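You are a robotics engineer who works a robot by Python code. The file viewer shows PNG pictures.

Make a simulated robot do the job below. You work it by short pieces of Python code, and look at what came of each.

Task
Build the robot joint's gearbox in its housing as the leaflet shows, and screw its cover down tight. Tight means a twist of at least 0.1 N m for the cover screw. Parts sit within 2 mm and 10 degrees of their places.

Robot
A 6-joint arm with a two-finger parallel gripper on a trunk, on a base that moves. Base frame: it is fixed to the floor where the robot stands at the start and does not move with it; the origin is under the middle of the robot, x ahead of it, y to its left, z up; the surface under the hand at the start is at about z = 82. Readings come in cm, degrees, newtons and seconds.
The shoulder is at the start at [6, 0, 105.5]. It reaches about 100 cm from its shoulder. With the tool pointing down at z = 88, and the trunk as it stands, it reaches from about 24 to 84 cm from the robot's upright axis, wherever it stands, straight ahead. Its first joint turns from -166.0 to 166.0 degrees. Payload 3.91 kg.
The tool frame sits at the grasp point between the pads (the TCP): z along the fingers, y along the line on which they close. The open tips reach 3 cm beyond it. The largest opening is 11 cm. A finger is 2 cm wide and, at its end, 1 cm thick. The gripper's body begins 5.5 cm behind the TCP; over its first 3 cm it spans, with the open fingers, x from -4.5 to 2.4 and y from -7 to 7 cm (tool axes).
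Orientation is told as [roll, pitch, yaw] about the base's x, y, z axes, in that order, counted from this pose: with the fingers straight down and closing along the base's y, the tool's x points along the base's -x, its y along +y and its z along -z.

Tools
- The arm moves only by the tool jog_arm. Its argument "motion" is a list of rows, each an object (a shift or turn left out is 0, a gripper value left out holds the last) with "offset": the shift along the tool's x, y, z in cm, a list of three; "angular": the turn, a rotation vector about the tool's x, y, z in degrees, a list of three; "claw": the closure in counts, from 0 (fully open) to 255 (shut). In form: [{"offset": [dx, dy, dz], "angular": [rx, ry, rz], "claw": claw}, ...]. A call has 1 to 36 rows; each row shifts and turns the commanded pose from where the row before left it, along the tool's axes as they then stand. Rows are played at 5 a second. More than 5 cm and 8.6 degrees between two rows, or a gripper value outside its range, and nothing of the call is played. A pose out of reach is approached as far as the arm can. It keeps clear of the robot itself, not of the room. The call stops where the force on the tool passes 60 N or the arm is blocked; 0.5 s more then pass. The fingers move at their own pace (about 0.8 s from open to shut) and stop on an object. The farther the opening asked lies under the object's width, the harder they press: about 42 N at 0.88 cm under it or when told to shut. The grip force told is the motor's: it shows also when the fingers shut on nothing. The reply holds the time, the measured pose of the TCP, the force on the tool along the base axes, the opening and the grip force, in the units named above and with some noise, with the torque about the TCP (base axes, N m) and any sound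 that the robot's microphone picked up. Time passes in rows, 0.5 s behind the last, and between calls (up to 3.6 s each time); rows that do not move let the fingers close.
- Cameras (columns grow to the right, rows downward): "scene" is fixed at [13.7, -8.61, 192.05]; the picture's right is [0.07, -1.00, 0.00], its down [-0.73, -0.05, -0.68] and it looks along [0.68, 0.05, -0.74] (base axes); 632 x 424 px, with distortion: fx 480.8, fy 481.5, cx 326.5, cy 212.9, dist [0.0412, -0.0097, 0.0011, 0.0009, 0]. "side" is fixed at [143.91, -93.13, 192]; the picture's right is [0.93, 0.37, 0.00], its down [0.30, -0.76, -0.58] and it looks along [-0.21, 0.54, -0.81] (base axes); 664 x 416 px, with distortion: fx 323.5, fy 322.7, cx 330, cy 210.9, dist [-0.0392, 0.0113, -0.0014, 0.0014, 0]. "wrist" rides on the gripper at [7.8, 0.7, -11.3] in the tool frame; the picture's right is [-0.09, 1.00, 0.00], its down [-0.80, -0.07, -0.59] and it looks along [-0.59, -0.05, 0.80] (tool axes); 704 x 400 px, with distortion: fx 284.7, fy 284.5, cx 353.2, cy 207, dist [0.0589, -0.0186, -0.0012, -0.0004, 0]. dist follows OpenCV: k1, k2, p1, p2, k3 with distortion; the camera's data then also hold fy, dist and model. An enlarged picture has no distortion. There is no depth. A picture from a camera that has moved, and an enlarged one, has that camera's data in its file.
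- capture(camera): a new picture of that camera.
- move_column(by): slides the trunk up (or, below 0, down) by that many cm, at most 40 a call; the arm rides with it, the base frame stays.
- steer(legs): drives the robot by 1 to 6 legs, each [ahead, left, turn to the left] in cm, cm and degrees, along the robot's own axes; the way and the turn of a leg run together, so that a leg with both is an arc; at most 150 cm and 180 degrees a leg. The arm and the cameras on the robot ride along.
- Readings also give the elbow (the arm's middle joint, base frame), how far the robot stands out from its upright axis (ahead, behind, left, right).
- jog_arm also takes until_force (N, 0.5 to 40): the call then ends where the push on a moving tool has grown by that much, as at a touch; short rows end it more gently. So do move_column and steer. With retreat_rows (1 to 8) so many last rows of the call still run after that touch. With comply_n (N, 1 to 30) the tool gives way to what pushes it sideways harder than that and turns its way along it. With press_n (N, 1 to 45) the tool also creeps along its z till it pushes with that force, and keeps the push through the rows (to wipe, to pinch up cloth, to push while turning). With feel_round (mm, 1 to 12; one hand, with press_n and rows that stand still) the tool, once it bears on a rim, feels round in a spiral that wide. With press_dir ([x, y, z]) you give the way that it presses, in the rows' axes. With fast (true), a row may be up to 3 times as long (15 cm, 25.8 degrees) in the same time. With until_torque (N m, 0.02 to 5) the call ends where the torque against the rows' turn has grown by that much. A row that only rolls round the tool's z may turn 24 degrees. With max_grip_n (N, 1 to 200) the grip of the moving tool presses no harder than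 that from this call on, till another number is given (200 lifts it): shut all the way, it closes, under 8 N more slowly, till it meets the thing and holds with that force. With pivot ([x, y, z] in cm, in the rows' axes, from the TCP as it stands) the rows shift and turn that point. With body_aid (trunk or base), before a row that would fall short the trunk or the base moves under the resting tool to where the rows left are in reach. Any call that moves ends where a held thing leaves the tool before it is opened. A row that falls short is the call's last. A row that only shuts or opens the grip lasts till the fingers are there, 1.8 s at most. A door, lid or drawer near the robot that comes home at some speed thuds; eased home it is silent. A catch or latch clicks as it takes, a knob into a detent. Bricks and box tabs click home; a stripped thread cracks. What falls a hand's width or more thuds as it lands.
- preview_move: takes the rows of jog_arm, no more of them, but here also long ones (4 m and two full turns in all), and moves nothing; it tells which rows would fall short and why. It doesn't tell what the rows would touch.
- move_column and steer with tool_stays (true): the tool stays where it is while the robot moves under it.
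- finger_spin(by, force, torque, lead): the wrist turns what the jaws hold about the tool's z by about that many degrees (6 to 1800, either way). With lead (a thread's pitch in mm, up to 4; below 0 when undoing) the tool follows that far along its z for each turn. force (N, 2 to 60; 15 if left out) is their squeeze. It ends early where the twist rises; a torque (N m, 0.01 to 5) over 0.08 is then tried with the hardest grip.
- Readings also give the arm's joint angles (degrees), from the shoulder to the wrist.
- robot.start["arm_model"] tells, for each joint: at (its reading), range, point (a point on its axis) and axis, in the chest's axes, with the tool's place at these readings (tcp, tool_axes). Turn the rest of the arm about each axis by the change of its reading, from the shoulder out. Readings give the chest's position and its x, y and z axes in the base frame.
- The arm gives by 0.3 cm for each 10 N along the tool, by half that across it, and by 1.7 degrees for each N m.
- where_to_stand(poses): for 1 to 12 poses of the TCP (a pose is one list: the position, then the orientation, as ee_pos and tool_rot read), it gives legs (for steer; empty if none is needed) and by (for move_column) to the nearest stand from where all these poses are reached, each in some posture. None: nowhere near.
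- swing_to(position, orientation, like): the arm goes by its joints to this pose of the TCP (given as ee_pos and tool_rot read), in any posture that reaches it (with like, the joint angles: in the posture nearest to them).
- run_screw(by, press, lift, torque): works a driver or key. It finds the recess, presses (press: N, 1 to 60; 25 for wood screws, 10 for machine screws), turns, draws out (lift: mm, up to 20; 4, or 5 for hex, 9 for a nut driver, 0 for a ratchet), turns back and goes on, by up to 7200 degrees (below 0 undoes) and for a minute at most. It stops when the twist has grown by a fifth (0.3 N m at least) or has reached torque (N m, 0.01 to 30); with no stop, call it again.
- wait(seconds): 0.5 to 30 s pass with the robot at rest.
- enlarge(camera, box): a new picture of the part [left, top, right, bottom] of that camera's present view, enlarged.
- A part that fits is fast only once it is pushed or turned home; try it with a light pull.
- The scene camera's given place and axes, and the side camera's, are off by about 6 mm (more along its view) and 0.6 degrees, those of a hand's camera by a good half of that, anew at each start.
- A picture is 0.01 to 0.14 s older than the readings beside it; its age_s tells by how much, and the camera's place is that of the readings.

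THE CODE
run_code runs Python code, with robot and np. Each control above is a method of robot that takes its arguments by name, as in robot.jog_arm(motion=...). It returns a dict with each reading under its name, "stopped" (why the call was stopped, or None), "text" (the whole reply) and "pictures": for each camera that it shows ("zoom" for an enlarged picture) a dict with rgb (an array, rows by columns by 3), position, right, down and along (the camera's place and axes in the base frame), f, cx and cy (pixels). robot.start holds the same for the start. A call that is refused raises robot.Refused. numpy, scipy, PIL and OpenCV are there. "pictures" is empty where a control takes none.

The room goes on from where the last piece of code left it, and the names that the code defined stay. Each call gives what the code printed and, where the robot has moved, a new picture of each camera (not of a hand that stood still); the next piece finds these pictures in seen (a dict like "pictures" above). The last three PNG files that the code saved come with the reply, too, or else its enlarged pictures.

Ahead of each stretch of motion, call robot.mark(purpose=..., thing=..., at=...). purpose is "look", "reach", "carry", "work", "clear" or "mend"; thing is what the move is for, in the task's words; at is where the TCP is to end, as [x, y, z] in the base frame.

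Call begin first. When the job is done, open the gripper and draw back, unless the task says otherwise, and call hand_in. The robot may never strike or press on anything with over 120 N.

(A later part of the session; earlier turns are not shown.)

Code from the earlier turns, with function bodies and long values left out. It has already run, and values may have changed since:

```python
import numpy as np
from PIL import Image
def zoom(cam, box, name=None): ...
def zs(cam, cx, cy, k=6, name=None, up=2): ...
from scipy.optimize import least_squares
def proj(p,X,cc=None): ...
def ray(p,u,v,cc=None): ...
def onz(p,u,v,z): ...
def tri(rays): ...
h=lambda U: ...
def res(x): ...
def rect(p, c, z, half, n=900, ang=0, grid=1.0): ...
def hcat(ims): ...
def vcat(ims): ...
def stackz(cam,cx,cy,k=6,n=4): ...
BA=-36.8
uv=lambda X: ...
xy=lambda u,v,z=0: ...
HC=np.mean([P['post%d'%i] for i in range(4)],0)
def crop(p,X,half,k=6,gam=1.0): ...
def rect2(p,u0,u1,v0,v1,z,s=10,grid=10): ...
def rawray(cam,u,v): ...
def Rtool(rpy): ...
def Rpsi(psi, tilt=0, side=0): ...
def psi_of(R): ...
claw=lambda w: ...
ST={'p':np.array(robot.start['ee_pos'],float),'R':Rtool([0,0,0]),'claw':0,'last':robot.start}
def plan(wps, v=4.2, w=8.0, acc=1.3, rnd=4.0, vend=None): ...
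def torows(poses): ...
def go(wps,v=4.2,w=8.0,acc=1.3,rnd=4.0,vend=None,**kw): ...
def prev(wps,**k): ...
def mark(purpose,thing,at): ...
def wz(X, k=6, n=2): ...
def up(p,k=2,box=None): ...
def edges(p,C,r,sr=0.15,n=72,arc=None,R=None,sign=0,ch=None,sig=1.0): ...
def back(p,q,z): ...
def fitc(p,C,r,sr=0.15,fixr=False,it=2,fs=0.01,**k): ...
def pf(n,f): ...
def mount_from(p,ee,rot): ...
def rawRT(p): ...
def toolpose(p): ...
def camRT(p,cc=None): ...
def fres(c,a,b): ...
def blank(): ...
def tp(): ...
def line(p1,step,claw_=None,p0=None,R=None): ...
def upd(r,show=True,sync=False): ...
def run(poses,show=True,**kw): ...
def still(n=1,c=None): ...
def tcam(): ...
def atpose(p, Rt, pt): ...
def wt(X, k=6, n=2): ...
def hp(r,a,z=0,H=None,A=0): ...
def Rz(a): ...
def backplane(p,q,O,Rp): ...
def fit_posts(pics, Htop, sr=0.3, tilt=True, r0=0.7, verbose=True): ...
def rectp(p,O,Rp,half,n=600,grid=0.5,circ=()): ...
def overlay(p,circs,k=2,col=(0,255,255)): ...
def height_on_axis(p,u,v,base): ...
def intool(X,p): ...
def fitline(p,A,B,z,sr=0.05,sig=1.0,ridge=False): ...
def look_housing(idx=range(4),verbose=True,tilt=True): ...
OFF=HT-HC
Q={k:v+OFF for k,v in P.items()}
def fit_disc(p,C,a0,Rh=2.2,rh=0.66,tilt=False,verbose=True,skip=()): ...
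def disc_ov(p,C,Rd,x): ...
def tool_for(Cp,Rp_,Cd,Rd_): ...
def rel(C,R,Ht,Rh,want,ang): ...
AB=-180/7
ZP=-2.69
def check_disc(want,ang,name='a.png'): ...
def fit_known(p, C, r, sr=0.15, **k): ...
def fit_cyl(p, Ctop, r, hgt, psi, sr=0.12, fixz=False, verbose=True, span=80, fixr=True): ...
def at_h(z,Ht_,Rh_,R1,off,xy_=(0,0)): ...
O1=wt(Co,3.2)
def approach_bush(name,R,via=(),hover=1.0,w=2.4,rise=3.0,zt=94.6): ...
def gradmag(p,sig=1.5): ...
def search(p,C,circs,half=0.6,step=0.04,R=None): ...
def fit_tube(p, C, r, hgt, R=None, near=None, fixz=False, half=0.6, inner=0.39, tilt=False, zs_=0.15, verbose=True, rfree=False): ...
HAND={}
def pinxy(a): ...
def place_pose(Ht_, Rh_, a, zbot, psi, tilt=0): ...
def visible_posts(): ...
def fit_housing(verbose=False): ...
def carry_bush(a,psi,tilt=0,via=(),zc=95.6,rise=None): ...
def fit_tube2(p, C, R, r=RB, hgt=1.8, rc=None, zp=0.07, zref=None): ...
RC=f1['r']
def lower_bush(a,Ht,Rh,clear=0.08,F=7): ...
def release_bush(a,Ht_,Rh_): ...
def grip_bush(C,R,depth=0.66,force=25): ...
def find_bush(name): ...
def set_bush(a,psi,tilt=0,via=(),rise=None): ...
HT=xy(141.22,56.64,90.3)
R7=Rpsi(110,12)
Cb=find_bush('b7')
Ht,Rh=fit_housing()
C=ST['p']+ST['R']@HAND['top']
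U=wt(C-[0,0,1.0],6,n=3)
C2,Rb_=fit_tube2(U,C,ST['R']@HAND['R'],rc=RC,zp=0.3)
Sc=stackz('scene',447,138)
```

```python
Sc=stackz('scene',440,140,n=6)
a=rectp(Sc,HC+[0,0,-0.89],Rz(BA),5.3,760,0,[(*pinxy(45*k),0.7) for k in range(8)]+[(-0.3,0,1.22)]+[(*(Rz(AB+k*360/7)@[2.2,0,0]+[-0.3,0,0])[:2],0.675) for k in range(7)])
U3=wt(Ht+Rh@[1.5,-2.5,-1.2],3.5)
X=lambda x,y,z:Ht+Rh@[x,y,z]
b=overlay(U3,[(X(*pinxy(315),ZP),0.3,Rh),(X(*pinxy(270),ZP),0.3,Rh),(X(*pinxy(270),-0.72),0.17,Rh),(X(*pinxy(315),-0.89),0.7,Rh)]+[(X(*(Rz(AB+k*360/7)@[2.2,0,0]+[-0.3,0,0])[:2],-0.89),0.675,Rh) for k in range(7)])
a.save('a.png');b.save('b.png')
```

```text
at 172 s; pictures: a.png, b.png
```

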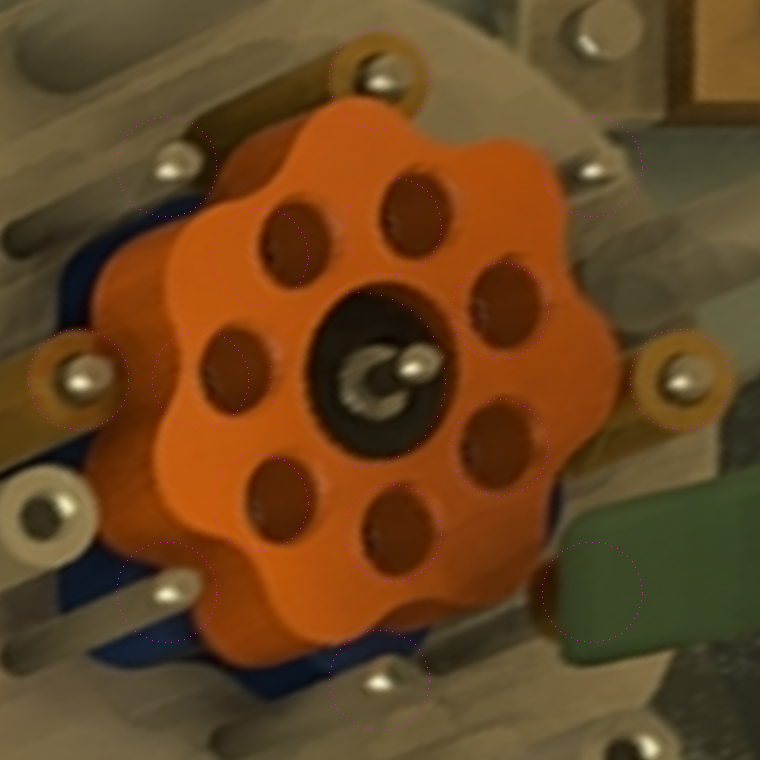

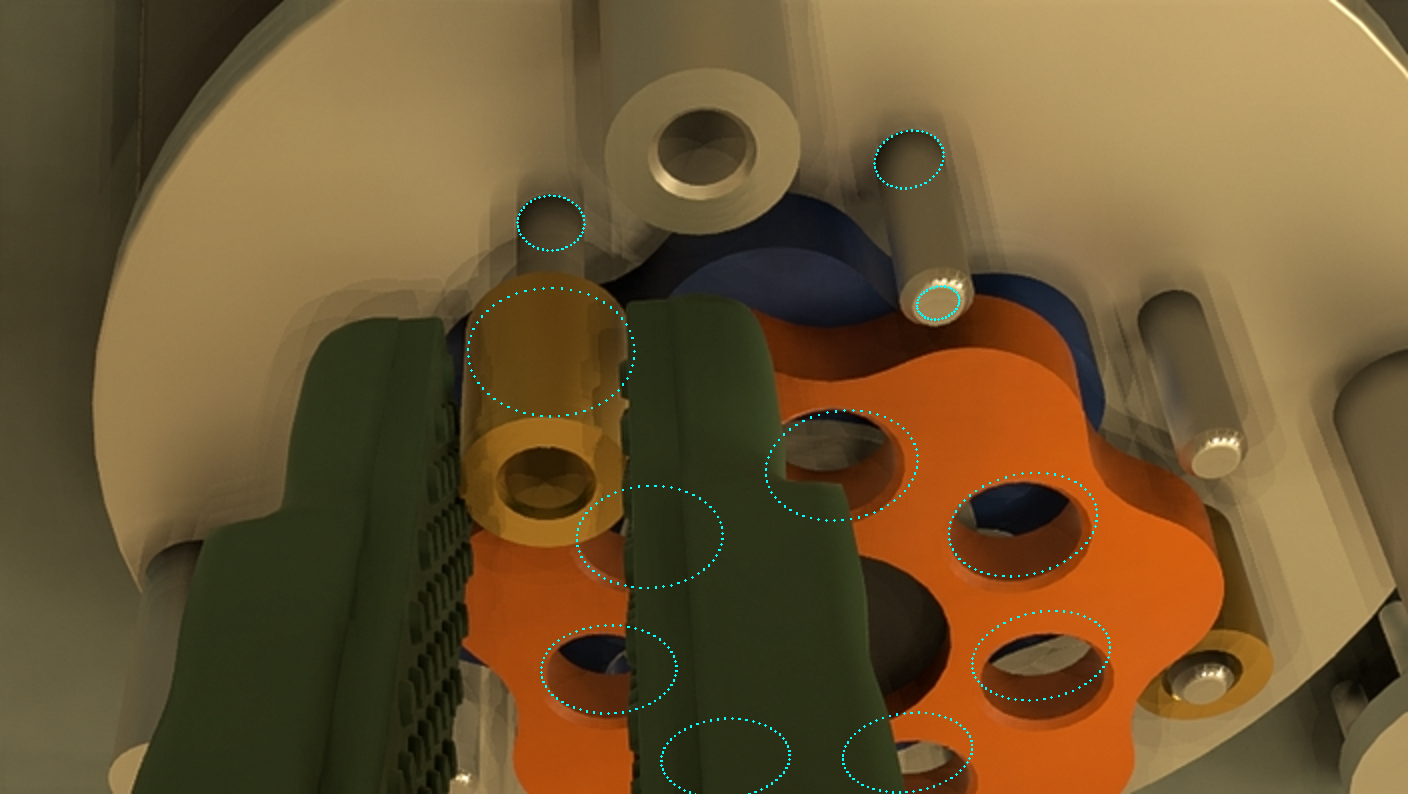

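```python
p1=ST['p']+[0,0,0.55];mark('mend','orange disc',p1)
run(line(p1,0.09)+[(p1,ST['R'],255)]*2)
Ht,Rh=fit_housing()
def scene_check(name='a.png'):
    Sc=stackz('scene',440,140,n=4)
    a=rectp(Sc,HC+[0,0,-0.89],Rz(BA),5.3,600,0,[(*pinxy(45*k),0.7) for k in range(8)]+[(-0.3,0,1.22)]+[(*(Rz(AB+k*360/7)@[2.2,0,0]+[-0.3,0,0])[:2],0.675) for k in range(7)]);a.save(name)
scene_check()
U3=wt(Ht+Rh@[1.0,-2.0,-1.2],3.5)
X=lambda x,y,z:Ht+Rh@[x,y,z]
overlay(U3,[(X(*pinxy(315),ZP),0.3,Rh),(X(*pinxy(270),-0.72),0.17,Rh),(X(*pinxy(315),-0.89),0.7,Rh)]+[(X(*(Rz(AB+k*360/7)@[2.2,0,0]+[-0.3,0,0])[:2],-0.89),0.675,Rh) for k in range(7)]).save('b.png')
```

```text
t 174.1 uvz [144.589  53.142  93.89 ] psi 105.7 cmd-meas [-0.24 -0.15  0.06] [-0.52  0.36 -0.66] F [-0.3, -0.7, -0.9] T [0.02, -0.01, -0.01] w 1.26 gf 24.3 J [-6.8, 45.1, 0.0, 78.4, 14.5, 51.3, -71.3]
['mean force: [-0.07, -0.44, -0.01]']
housing [141.185  56.528  90.493] rot [-0.345  0.397 -0.598] {2: 52, 3: 45} med 0.0012
at 174 s; pictures: scene, wrist, side, a.png, b.png
```

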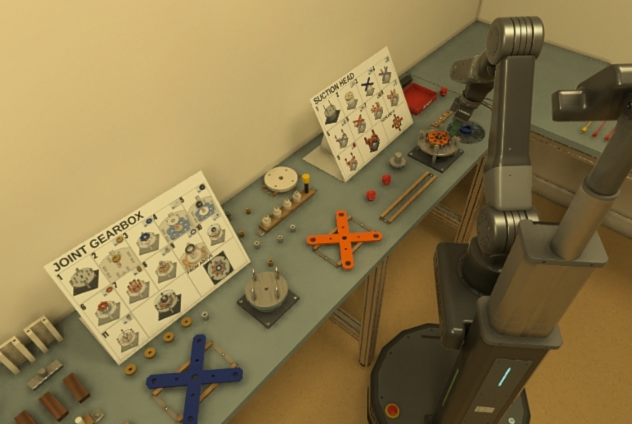

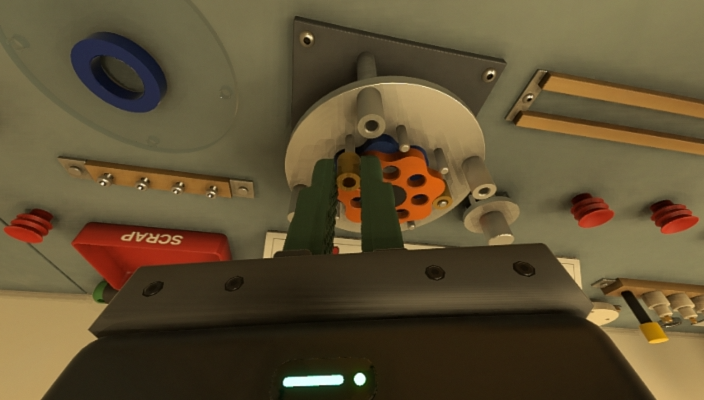

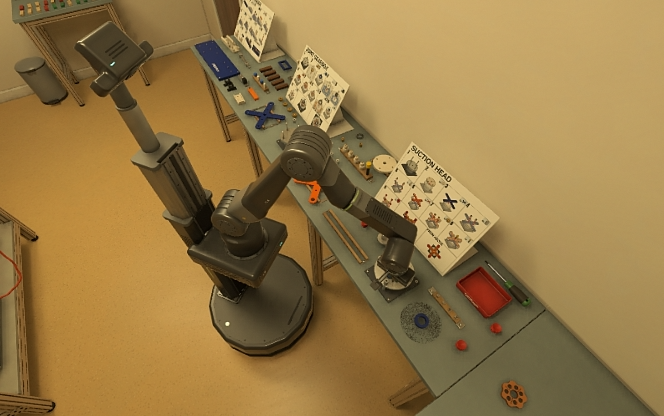

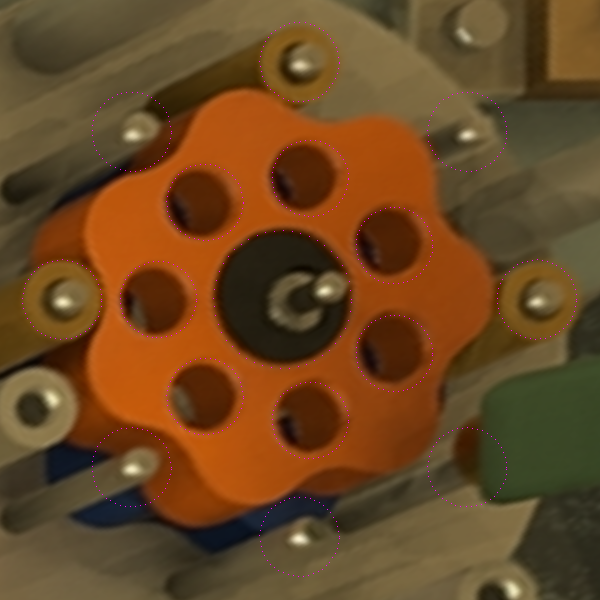

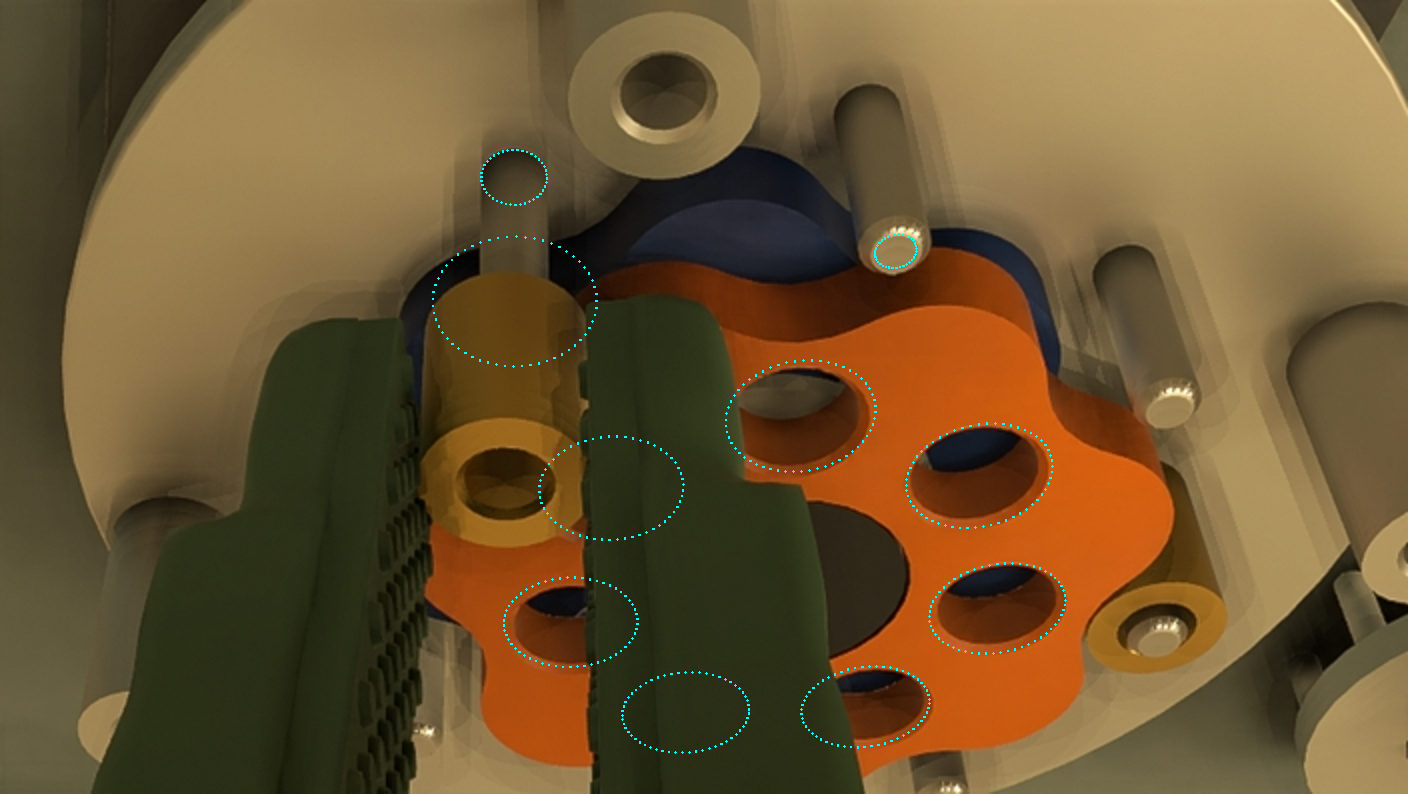

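```python
# disc outline from the pick picture (top face, far half is a clean edge)
Cq,aq,Rq,xq=fit_disc(O1,xy(118.775,51.724,83.728),3.18,rh=0.675,tilt=True,verbose=False)
def cyc(e,r,n=2100,Rr=4.2):
    t=np.linspace(0,2*np.pi,n,endpoint=False);x=Rr*np.cos(t)-e*np.cos(8*t);y=Rr*np.sin(t)-e*np.sin(8*t)
    dx=-Rr*np.sin(t)+8*e*np.sin(8*t);dy=Rr*np.cos(t)-8*e*np.cos(8*t);m=np.hypot(dx,dy)
    return np.c_[x-r*dy/m,y+r*dx/m]     # valley at angle 0
def rad(e,r):
    c=cyc(e,r);a=np.unwrap(np.arctan2(c[:,1],c[:,0]));return lambda th:np.interp(np.radians(th)%(2*np.pi),a,np.hypot(*c.T),period=2*np.pi)
f0=rad(0.3,0.75)
q=edges(O1,Cq,lambda th:f0(th-aq),0.12,n=240,arc=(-85,95),ch=[1,-1,0],sign=-1);Y=backplane(O1,q,Cq,Rq)
from scipy.spatial import cKDTree
for r_ in (0.72,0.73,0.74,0.75,0.76):
    fr=rad(0.3,r_);e=np.hypot(Y[:,0],Y[:,1])-fr(np.degrees(np.arctan2(Y[:,1],Y[:,0])));print(r_,'%.4f %.4f'%(np.median(e),np.median(np.abs(e))))
def orange_pose(Ht,Rh,pics=None):
    E=[]
    for k in range(7):
        c=Ht+Rh@(Rz(AB+k*360/7)@[2.2,0,0]+[-0.3,0,-0.89]);p=wt(c,6,n=2)
        try:
            f=fitc(p,c,0.675,0.07,fixr=True,it=3,fs=0.005)
            if f['n']>=22:E.append((k,backplane(p,f['q'],Ht+Rh@[0,0,-0.89],Rh)[:,:2]))
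        except Exception: pass
    def rs(x): return np.concatenate([np.hypot(*(Y-x[:2]-(Rz(AB+x[2]+k*360/7)@[2.2,0,0])[:2]).T)-0.675 for k,Y in E])
    s=least_squares(rs,[-0.3,0,0],loss='cauchy',f_scale=0.006);print('orange',s.x,[(k,len(Y)) for k,Y in E],'med %.4f'%np.median(np.abs(s.fun)));return s.x
xo=orange_pose(Ht,Rh)
def gaps(xo,r_=0.74):
    c=cyc(0.3,r_)@Rz(180+xo[2])[:2,:2].T+xo[:2];T=cKDTree(c);out={}
    for k in range(8):
        d,i=T.query(pinxy(45*k));v=pinxy(45*k)-c[i];out[45*k]=(round(d-0.7,3),round(np.degrees(np.arctan2(v[1],v[0]))))
    return out
print(gaps(xo));blank()
```

```text
0.72 -0.0312 0.0312
0.73 -0.0202 0.0202
0.74 -0.0091 0.0092
0.75 0.0022 0.0035
0.76 0.0133 0.0133
orange [-0.312  0.065  1.204] [(0, 26), (3, 35), (4, 39), (5, 38), (6, 32)] med 0.0036
{0: (0.057, -4), 45: (0.045, 25), 90: (0.03, 58), 135: (0.016, 103), 180: (0.028, -175), 225: (0.058, -100), 270: (0.066, -62), 315: (0.064, -32)}
at 174 s; pictures: z.png
```

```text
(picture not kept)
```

```python
BIAS={0:0,45:52,90:90,135:127,180:180,225:233,270:270,315:-45}
def lower_bush(a,Ht,Rh,clear=0.08,F=4.5,bias=0.06,bdir=None):
    R1=ST['R'];foot=HAND['top']-1.8*HAND['R'][:,2];b=Rz(BIAS[a] if bdir is None else bdir)@[bias,0,0]
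    at=lambda z,k=1:Ht+Rh@(np.r_[pinxy(a),z]+k*b)-R1@foot
    tips=max(-(R1@np.array([sx,0,3.0]))[2] for sx in(-1,1))
    zend=-0.89+clear+tips+(R1@foot)[2]
    p1=at(-0.55);p2=at(-1.05);p3=at(zend,0.7)
    r=run(line(p1,0.22)+line(p2,0.11,p0=p1)+line(p3,0.15,p0=p2),until_force=F)
    Ht2,Rh2=fit_housing();d=Rh2.T@(ST['p']+R1@foot-Ht2)-np.r_[pinxy(a),0];print('foot at',d,'wanted',round(zend,2))
    return r,Ht2,Rh2,d,zend
mark('carry','bush',ST['p']-[0,0,1.2])
Hb=Ht+0.3*xy(0.02,0.1,0)
r,Ht2,Rh2,d,zend=lower_bush(315,Hb,Rh,bdir=-40)
scene_check('a.png')
```

```text
t 176.8 uvz [144.535  53.014  92.64 ] psi 105.7 cmd-meas [-0.21 -0.15  0.21] [-0.52  0.36 -0.66] F [-0.6, -0.4, -0.7] T [0.0, -0.05, -0.05] w 1.26 gf 24.4 J [-6.7, 46.1, 0.0, 78.9, 14.8, 49.9, -71.9]
housing [141.2    56.56   90.507] rot [-0.332  0.41  -0.588] {2: 47, 3: 41} med 0.0007
foot at [ 0.023 -0.03  -1.709] wanted -1.7
at 177 s; pictures: scene, wrist, side, a.png
```

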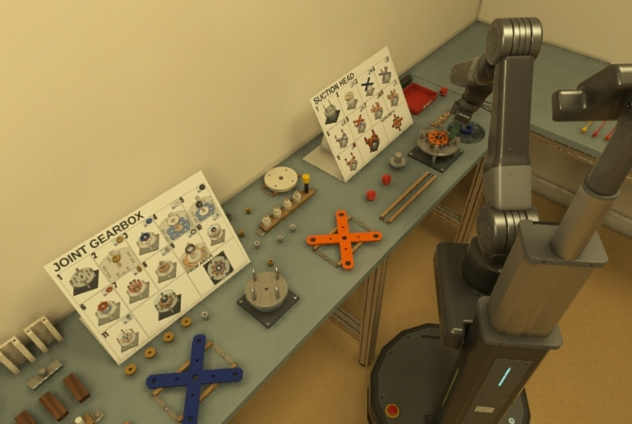

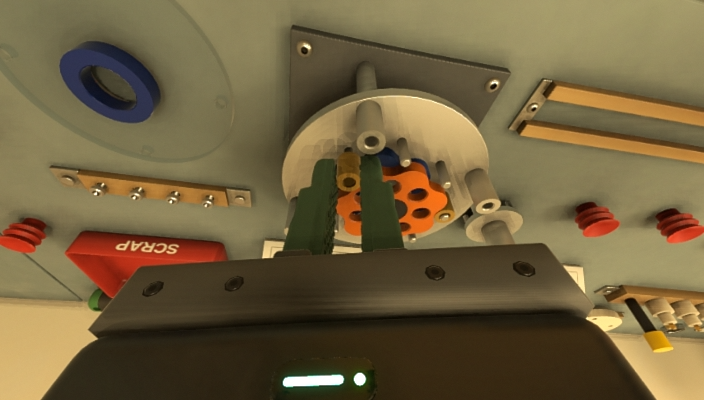

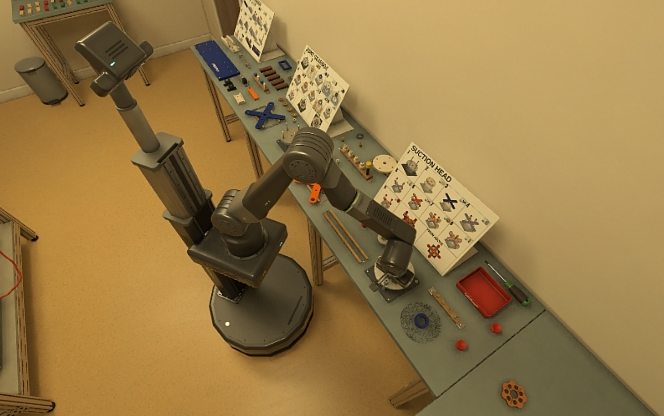

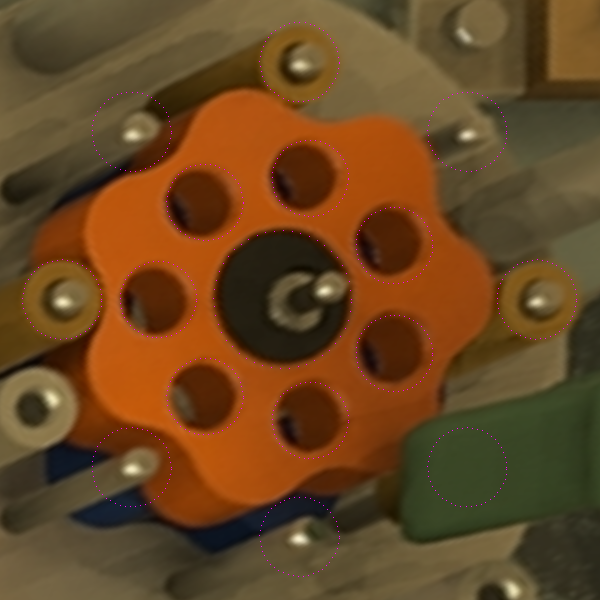

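```python
release_bush(315,Ht2,Rh2)
ST['p'][2]-=0.17
```

```text
t 177.8 uvz [144.521  53.016  92.67 ] psi 105.1 cmd-meas [-0.2  -0.16  0.18] [-0.4   0.11 -0.1 ] F [0.2, -0.4, -1.1] T [-0.01, 0.04, 0.01] w 2.02 gf 0.0 J [-6.7, 46.0, 0.0, 78.9, 14.8, 50.0, -71.5]
['mean force: [-0.02, 0.03, 0.09]']
housing [141.171  56.566  90.499] rot [-0.265  0.153 -0.25 ] {2: 46} med 0.0013
bush top over its seat: -0.04
at 178 s; pictures: scene, wrist, side, a.png
```

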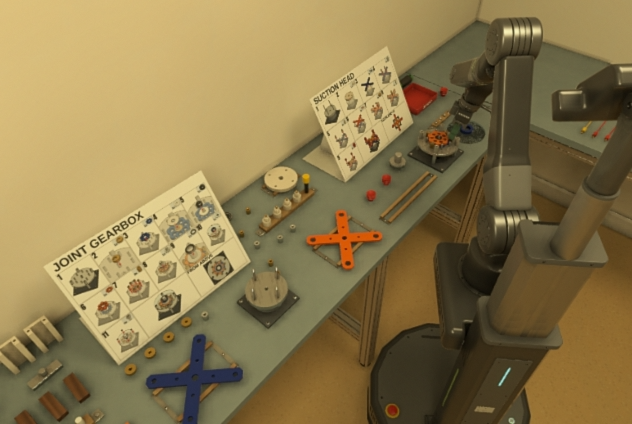

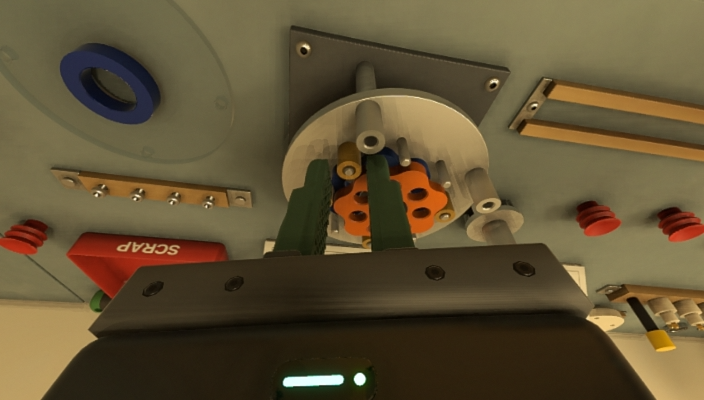

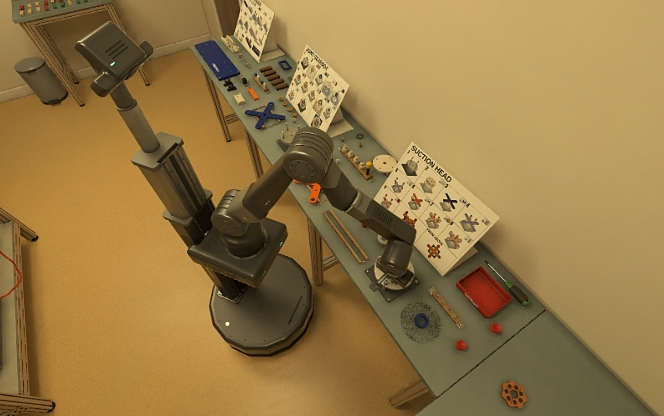

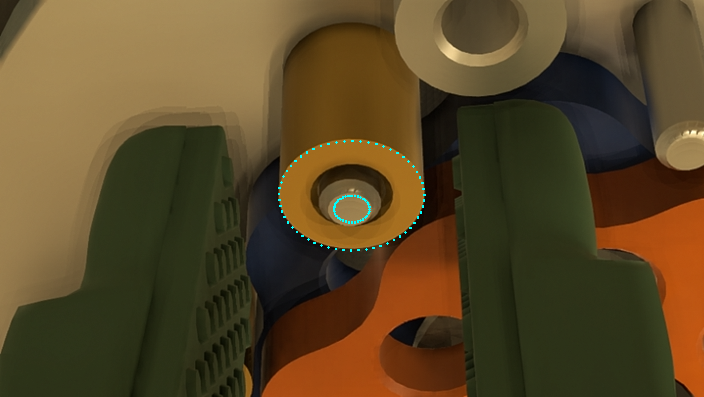

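```python
RH=Rz(BA-0.35)
def set_bush(a,psi,tilt=0,via=(),rise=None,**k):
    Ht,Rh=carry_bush(a,psi,tilt,via,rise=rise)
    Hb=np.r_[0.75*Ht[:2]+0.25*HT[:2],Ht[2]]
    r,Ht2,Rh2,d,zend=lower_bush(a,Hb,Rh,**k)
    assert not r['stopped'] or d[2]<zend+0.15,'stalled'
    return release_bush(a,Ht2,Rh2)
R4=Rpsi(60)
approach_bush('b4',R4)
Cb=find_bush('b4');grip_bush(Cb,R4,depth=0.6)
set_bush(45,20,rise=92,via=[(xy(128,61,96),Rpsi(25),None)],bdir=35)
```

```text
t 184.0 uvz [69.097 66.728 87.73 ] psi 60.1 cmd-meas [-0.18  0.25 -0.23] [-0.34  0.29 -0.1 ] F [0.6, 0.7, 1.3] T [0.0, -0.02, 0.02] w 2.39 gf 0.1 J [-94.0, 56.0, 0.0, 70.3, -0.4, 53.2, 70.2]
tube [68.738 67.131 83.612] tilt [-0.248  0.369] r 0.698 score 2.94 inl 71+39 med 0.0009
t 186.0 uvz [68.758 66.898 86.3  ] psi 60.2 cmd-meas [-0.02  0.23 -0.29] [ 0.03  0.45 -0.2 ] F [0.4, 0.2, 0.1] T [-0.01, 0.02, 0.04] w 1.26 gf 24.5 J [-94.1, 57.8, 0.0, 69.4, -0.5, 52.7, 70.4]
['mean force: [-0.17, 0.15, -0.15]']
hand fit [68.726 67.092 83.576] [ 0.016 -0.024] med 0.0010 124 137
in hand [ 0.039 -0.009  2.436]
t 192.3 uvz [144.449  59.656  94.56 ] psi 20.3 cmd-meas [-0.22 -0.04 -0.19] [-0.11  0.23 -0.3 ] F [-0.8, 0.0, -0.2] T [0.02, -0.01, 0.0] w 1.26 gf 24.8 J [-15.7, 50.5, 0.0, 68.1, -0.4, 60.8, 31.6]
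housing [141.175  56.525  90.311] rot [ 0.104  0.21  -0.41 ] {1: 72, 3: 72} med 0.0010
foot - pin [0.037 0.124 0.553]
t 195.4 uvz [144.417  59.632  92.69 ] psi 20.3 cmd-meas [-0.19 -0.09 -0.2 ] [-0.41 -0.09 -0.3 ] F [-3.3, -0.7, -0.1] T [0.01, 0.15, 0.0] w 1.26 gf 24.5 J [-15.5, 52.1, 0.0, 68.3, 0.2, 59.2, 31.1]
housing [141.199  56.554  90.209] rot [-0.195  0.007 -0.391] {1: 72, 3: 72} med 0.0009
foot at [ 0.011  0.027 -1.949] wanted -2.04
t 196.6 uvz [144.363  59.704  92.67 ] psi 20.2 cmd-meas [-0.14 -0.16 -0.18] [-0.35  0.1  -0.2 ] F [0.5, -0.4, -0.2] T [0.01, -0.01, 0.02] w 1.98 gf 0.0 J [-15.5, 52.0, 0.0, 68.5, 0.0, 58.9, 31.3]
['mean force: [-1.1, -0.15, 0.26]']
housing [141.18   56.467  90.262] rot [-0.138  0.187 -0.399] {1: 72, 3: 72} med 0.0009
bush top over its seat: -0.04
at 197 s; pictures: scene, wrist, side, b.png, a.png
```

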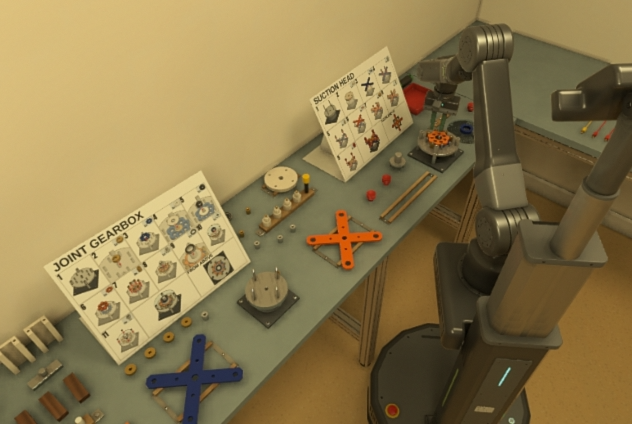

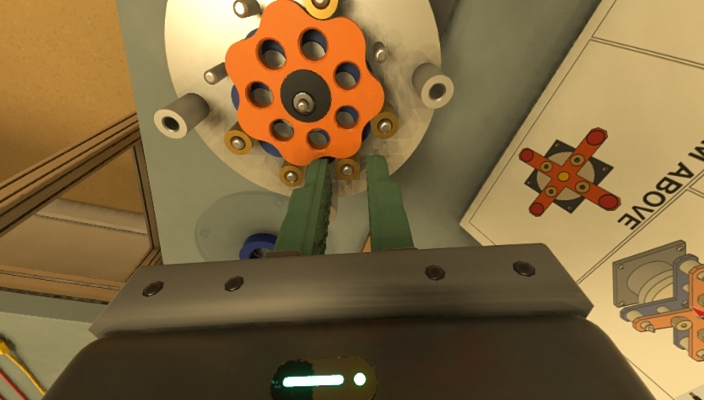

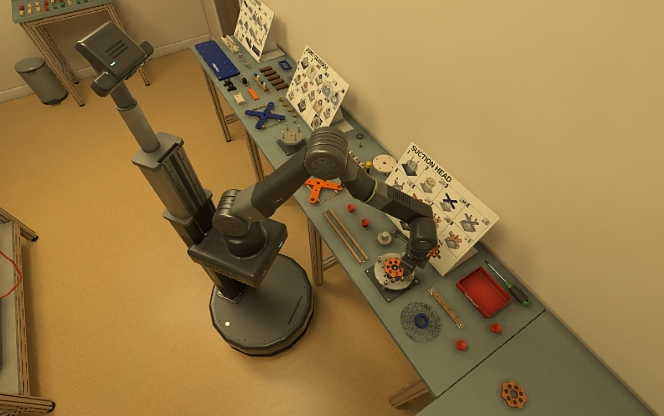

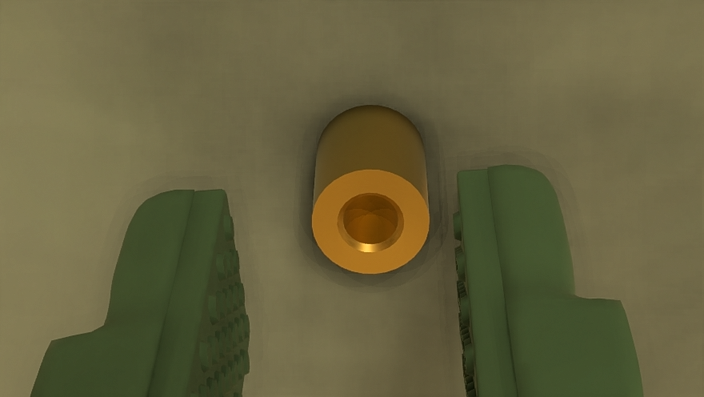

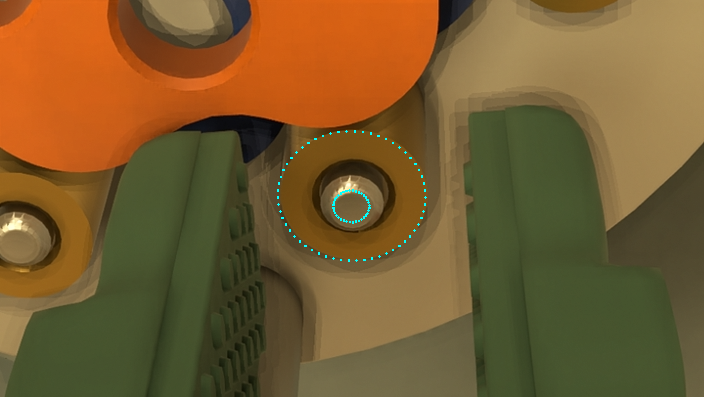

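```python
Ht,Rh=fit_housing();xo=orange_pose(Ht,Rh);print(gaps(xo,0.748))
HT=xy(141.2,56.58,90.28)
for k in ('b2','b3','b5'): Q[k]=Q[k]+xy(-0.12,0.1,0)
R5=Rpsi(15)
approach_bush('b5',R5,via=[(xy(73,62.5,95),R5,2.3)],w=2.3)
Cb=find_bush('b5');grip_bush(Cb,R5,depth=0.58)
set_bush(225,12,rise=92.5,via=[(xy(122,55,96),Rpsi(12),None)],bdir=245)
```

```text
housing [141.18   56.467  90.262] rot [-0.137  0.187 -0.399] {1: 72, 3: 72} med 0.0009
orange [-0.289  0.054  0.16 ] [(3, 22), (5, 72)] med 0.0015
{0: (0.038, -2), 45: (0.016, 27), 90: (0.001, 60), 135: (0.003, 101), 180: (0.055, 169), 225: (0.097, -100), 270: (0.085, -62), 315: (0.062, -31)}
t 202.7 uvz [67.414 62.484 87.57 ] psi 15.2 cmd-meas [-0.11  0.31 -0.07] [-0.3   0.33 -0.2 ] F [0.7, 0.3, -0.3] T [-0.03, -0.01, 0.04] w 2.18 gf 0.0 J [-98.0, 53.9, 0.0, 75.1, -0.4, 50.7, 119.0]
tube [67.308 62.832 83.62 ] tilt [-0.123  0.328] r 0.698 score 2.32 inl 70+15 med 0.0012
Traceback (most recent call last):
  File "code70", line 7, in <module>
    Cb=find_bush('b5');grip_bush(Cb,R5,depth=0.58)
  File "code60", line 17, in find_bush
    assert info[0]>=50 and info[1]>=20 and abs(C[2]-ZB)<0.35,'bush not found'
           ^^^^^^^^^^^^^^^^^^^^^^^^^^^^^^^^^^^^^^^^^^^^^^^^^
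AssertionError: bush not found
at 203 s; pictures: scene, wrist, side, b.png
```

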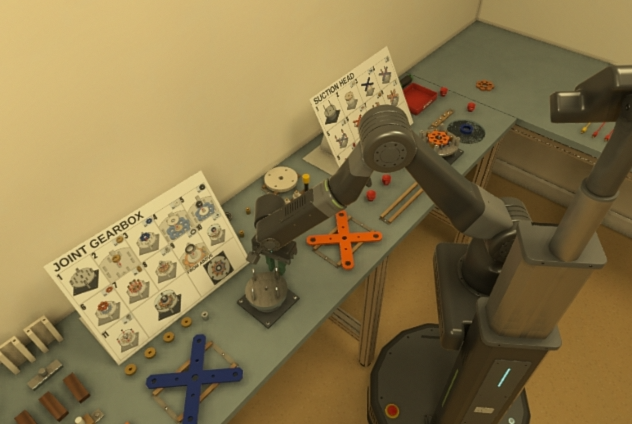

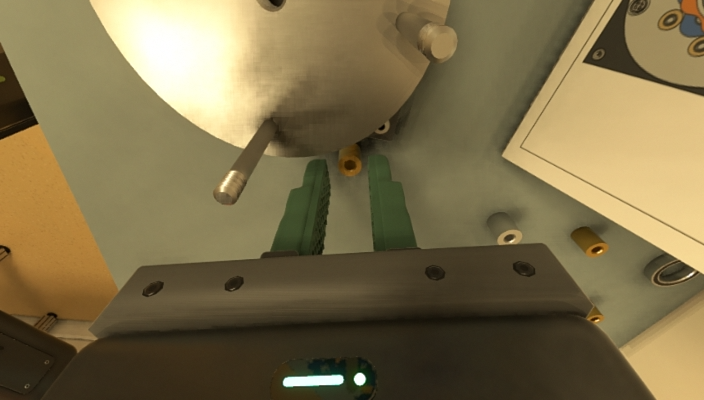

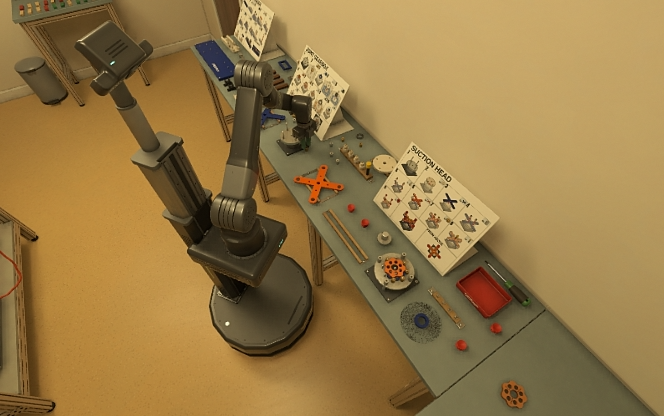

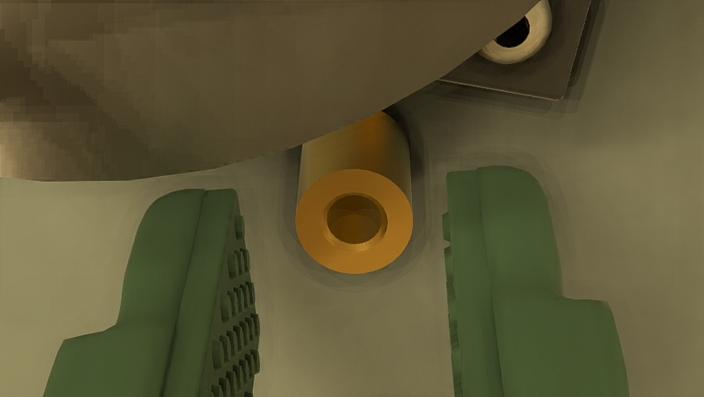

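```python
Ub3=wt(np.r_[Q['b3'][:2],83.6],6);c,sc=search(Ub3,np.r_[Q['b3'][:2],83.6],[(0.698,0),(0.39,0)],0.8);print('b3',uv(c),sc,uv(Q['b3']))
Q['bearing']=xy(72.64,90.1,82.1)+OFF+xy(-0.19,0.43,-0.1)
Cb=xy(67.308,62.832,83.6)
g=Cb+[0,0,-0.58]-3*R5[:,2];ps=plan([(g,R5,2.1)],acc=0.55)
r=run(ps+[ps[-1],(g,R5,255),(g,R5,255)],max_grip_n=25);assert 1.2<r['width']<1.45
U=wt(Cb-[0,0,0.6],6);f=fitc(U,Cb-[0,0,0.05],RC,0.1,fs=0.004,it=3);pf('chamfer',f)
HAND['top']=intool(f['C'],U);HAND['R']=R5.T.copy();print(HAND['top'])
def refit_hand():
    C=ST['p']+ST['R']@HAND['top'];U=wt(C-[0,0,0.6],6)
    C2,Rb_=fit_tube2(U,C,ST['R']@HAND['R'],rc=RC,zp=0.1)
    HAND['top']=intool(C2,U);HAND['R']=U['cR'].T@Rb_;print('in hand',HAND['top'])
Ht,Rh=carry_bush(225,12,rise=92.5,via=[(xy(122,55,96),Rpsi(12),None)])
refit_hand()
r,Ht2,Rh2,d,zend=lower_bush(225,np.r_[0.75*Ht[:2]+0.25*HT[:2],Ht[2]],Rh,bdir=220)
assert not r['stopped']
release_bush(225,Ht2,Rh2)
```

```text
b3 [70.937 81.275 83.6  ] 2.947514914393935 [70.857 81.315 83.807]
t 204.8 uvz [67.428 62.632 86.19 ] psi 15.2 cmd-meas [-0.12  0.2  -0.17] [-0.48  0.41 -0.2 ] F [0.8, 0.1, -0.3] T [-0.02, 0.02, 0.03] w 1.31 gf 24.5 J [-98.0, 55.3, 0.0, 75.5, -0.6, 48.7, 119.2]
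['mean force: [0.03, -0.05, 0.02]']
chamfer [67.278 62.838 83.55 ] r 0.377 n 40 rms 0.0041
[0.028 0.013 2.47 ]
t 210.8 uvz [138.544  53.777  94.53 ] psi 12.4 cmd-meas [-0.3  -0.16 -0.15] [ 0.08  0.18 -0.4 ] F [-0.1, -0.3, -0.7] T [-0.02, 0.02, -0.03] w 1.3 gf 24.7 J [-16.5, 42.1, 0.0, 84.8, 0.0, 52.8, 40.2]
housing [141.079  56.544  90.305] rot [ 0.214  0.186 -0.406] {1: 72, 2: 53} med 0.0010
foot - pin [0.13  0.029 0.514]
hand fit [138.139  53.59   92.048] [-0.587  0.654] med 0.0011 125 129
in hand [ 0.111 -0.003  2.332]
t 213.3 uvz [138.536  53.771  93.8  ] psi 12.4 cmd-meas [-0.35 -0.15  0.  ] [ 0.08  0.18 -0.4 ] F [-0.6, 0.0, -0.3] T [-0.03, 0.01, 0.0] w 1.3 gf 24.3 J [-16.7, 42.8, 0.0, 85.0, -0.1, 51.9, 40.4]
["stopped in row 10: the force on the tool changed by as much as was asked; the commanded pose now lies on the row's line, as far along as the tool got"]
housing [141.135  56.477  90.469] rot [ 0.28   0.201 -0.41 ] {1: 55, 2: 42} med 0.0010
foot at [-0.071  0.036 -0.811] wanted -1.94
Traceback (most recent call last):
  File "code71", line 16, in <module>
    assert not r['stopped']
           ^^^^^^^^^^^^^^^^
AssertionError
at 213 s; pictures: scene, wrist, side, a.png
```

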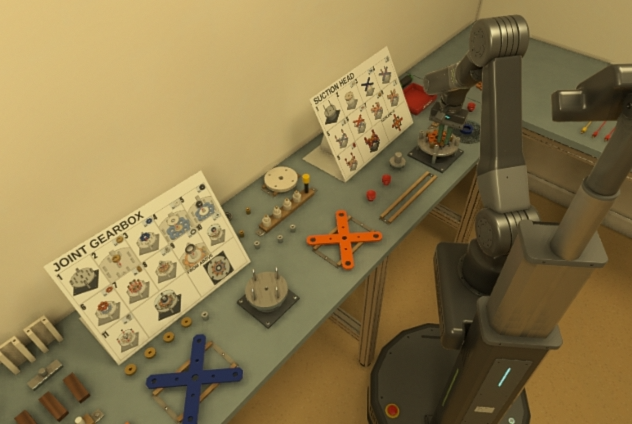

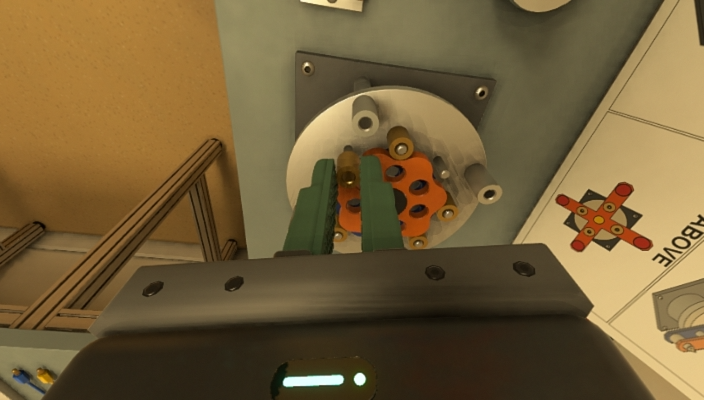

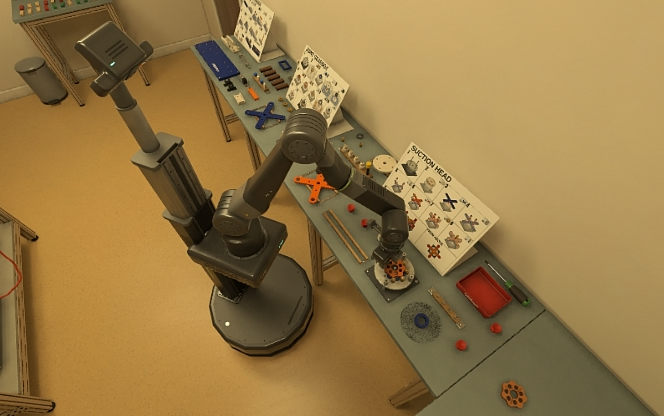

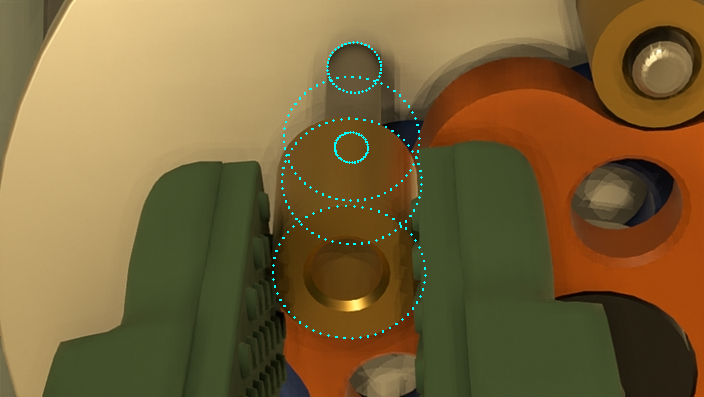

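```python
p1=ST['p']+Rh2@[0.04,-0.06,0];p3=p1+[0,0,zend-d[2]]
r=run([(p1,ST['R'],255)]+line(p3,0.11,p0=p1),until_force=7)
foot=HAND['top']-1.8*HAND['R'][:,2]
Ht2,Rh2=fit_housing();d=Rh2.T@(ST['p']+ST['R']@foot-Ht2)-np.r_[pinxy(225),0];print('foot at',d)
assert not r['stopped']
release_bush(225,Ht2,Rh2)
```

```text
t 216.2 uvz [138.414  53.717  92.63 ] psi 12.4 cmd-meas [-0.19 -0.16  0.04] [ 0.08  0.18 -0.4 ] F [0.3, -1.0, -0.3] T [-0.04, 0.01, -0.02] w 1.3 gf 25.1 J [-16.6, 43.9, 0.0, 85.4, -0.1, 50.4, 40.4]
housing [141.148  56.472  90.425] rot [ 0.178  0.216 -0.421] {1: 72, 2: 40} med 0.0010
foot at [-0.039 -0.018 -1.9  ]
t 217.0 uvz [138.422  53.673  92.59 ] psi 12.4 cmd-meas [-0.2  -0.11  0.08] [ 0.08  0.18 -0.4 ] F [-0.1, -0.3, 0.2] T [-0.03, 0.0, 0.01] w 2.0 gf 0.1 J [-16.6, 43.9, 0.0, 85.4, -0.1, 50.4, 40.3]
['mean force: [0.07, 0.7, -0.11]']
housing [141.169  56.559  90.41 ] rot [ 0.179  0.081 -0.25 ] {1: 56} med 0.0011
bush top over its seat: 0.02
at 217 s; pictures: scene, wrist, side, a.png
```

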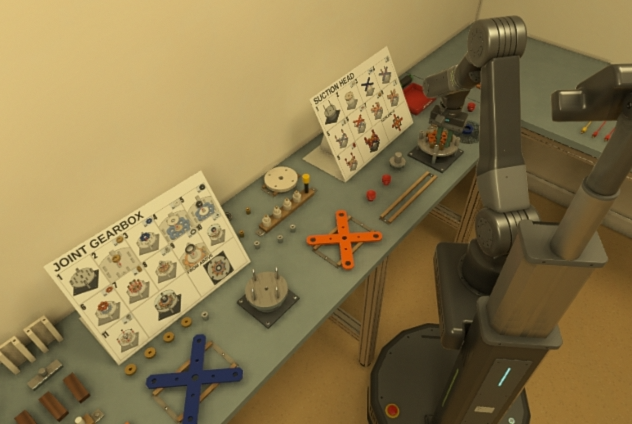

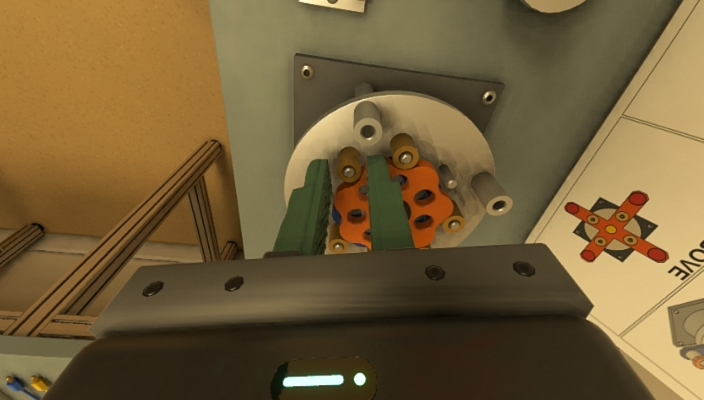

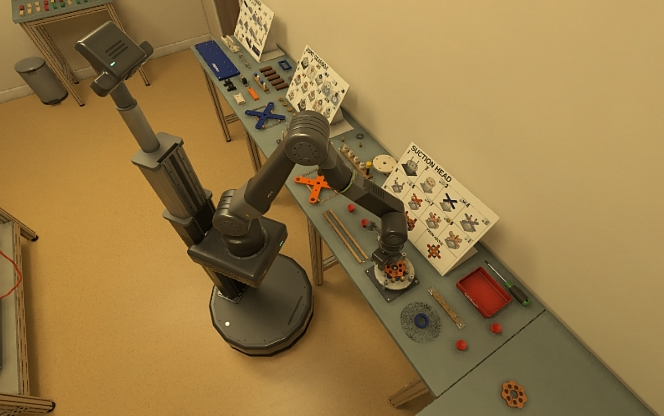

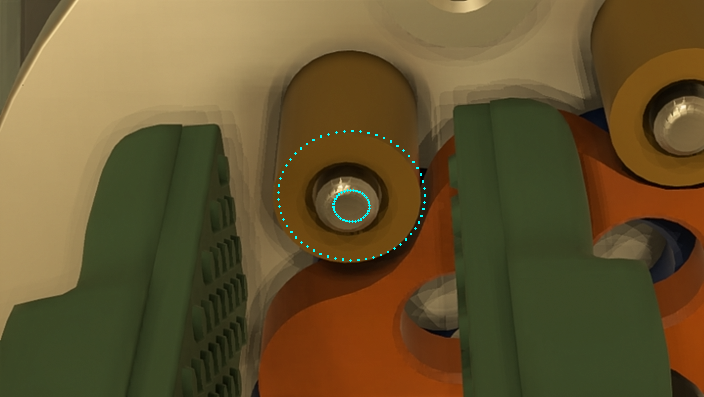

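```python
ST['p'][2]-=0.12
HT=xy(141.16,56.55,90.29)
R2=Rpsi(100)
approach_bush('b2',R2,via=[(xy(100,65,95.8),Rpsi(75),2.4)])
Cb=find_bush('b2')
Ube=wt(Q['bearing'],4);Image.fromarray(Ube['rgb']).save('c.png')
grip_bush(Cb,R2,depth=0.6)
Ht,Rh=carry_bush(135,100,rise=94,via=[(xy(100,65,96),None,None)])
xo=orange_pose(Ht,Rh);print(gaps(xo,0.748))
```

```text
t 222.9 uvz [78.6   86.562 87.54 ] psi 100.1 cmd-meas [-0.06  0.19 -0.04] [-0.22  0.   -0.1 ] F [0.3, -0.2, -0.2] T [0.03, -0.03, -0.02] w 2.38 gf 0.1 J [-77.9, 72.5, 0.0, 33.7, 0.1, 73.3, 13.7]
tube [78.774 86.86  83.641] tilt [-0.282  0.14 ] r 0.698 score 2.52 inl 71+39 med 0.0009
t 224.9 uvz [78.852 86.726 86.37 ] psi 100.2 cmd-meas [-0.08  0.13 -0.33] [ 0.    0.45 -0.2 ] F [0.1, -0.3, -0.2] T [0.03, -0.05, 0.0] w 1.28 gf 24.4 J [-77.8, 73.6, 0.0, 33.5, -0.4, 72.6, 13.7]
['mean force: [0.24, -0.17, 0.03]']
hand fit [78.777 86.875 83.561] [-0.08  -0.177] med 0.0012 132 135
in hand [-0.015 -0.005  2.48 ]
t 230.1 uvz [138.543  59.421  94.54 ] psi 100.3 cmd-meas [-0.35  0.08 -0.14] [ 0.01  0.07 -0.3 ] F [-0.3, 0.0, 0.0] T [-0.04, 0.01, -0.04] w 1.28 gf 23.8 J [-20.1, 46.1, 0.0, 76.6, 0.2, 56.6, -44.3]
housing [141.039  56.645  90.212] rot [-0.059  0.25  -0.415] {0: 72, 2: 66} med 0.0009
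foot - pin [ 0.114 -0.103  0.629]
orange [-0.32   0.074  1.286] [(4, 58), (5, 55)] med 0.0015
{0: (0.074, -4), 45: (0.058, 25), 90: (0.038, 57), 135: (0.016, 103), 180: (0.028, -176), 225: (0.07, -100), 270: (0.083, -62), 315: (0.083, -32)}
at 230 s; pictures: scene, wrist, side, b.png, c.png, a.png
```

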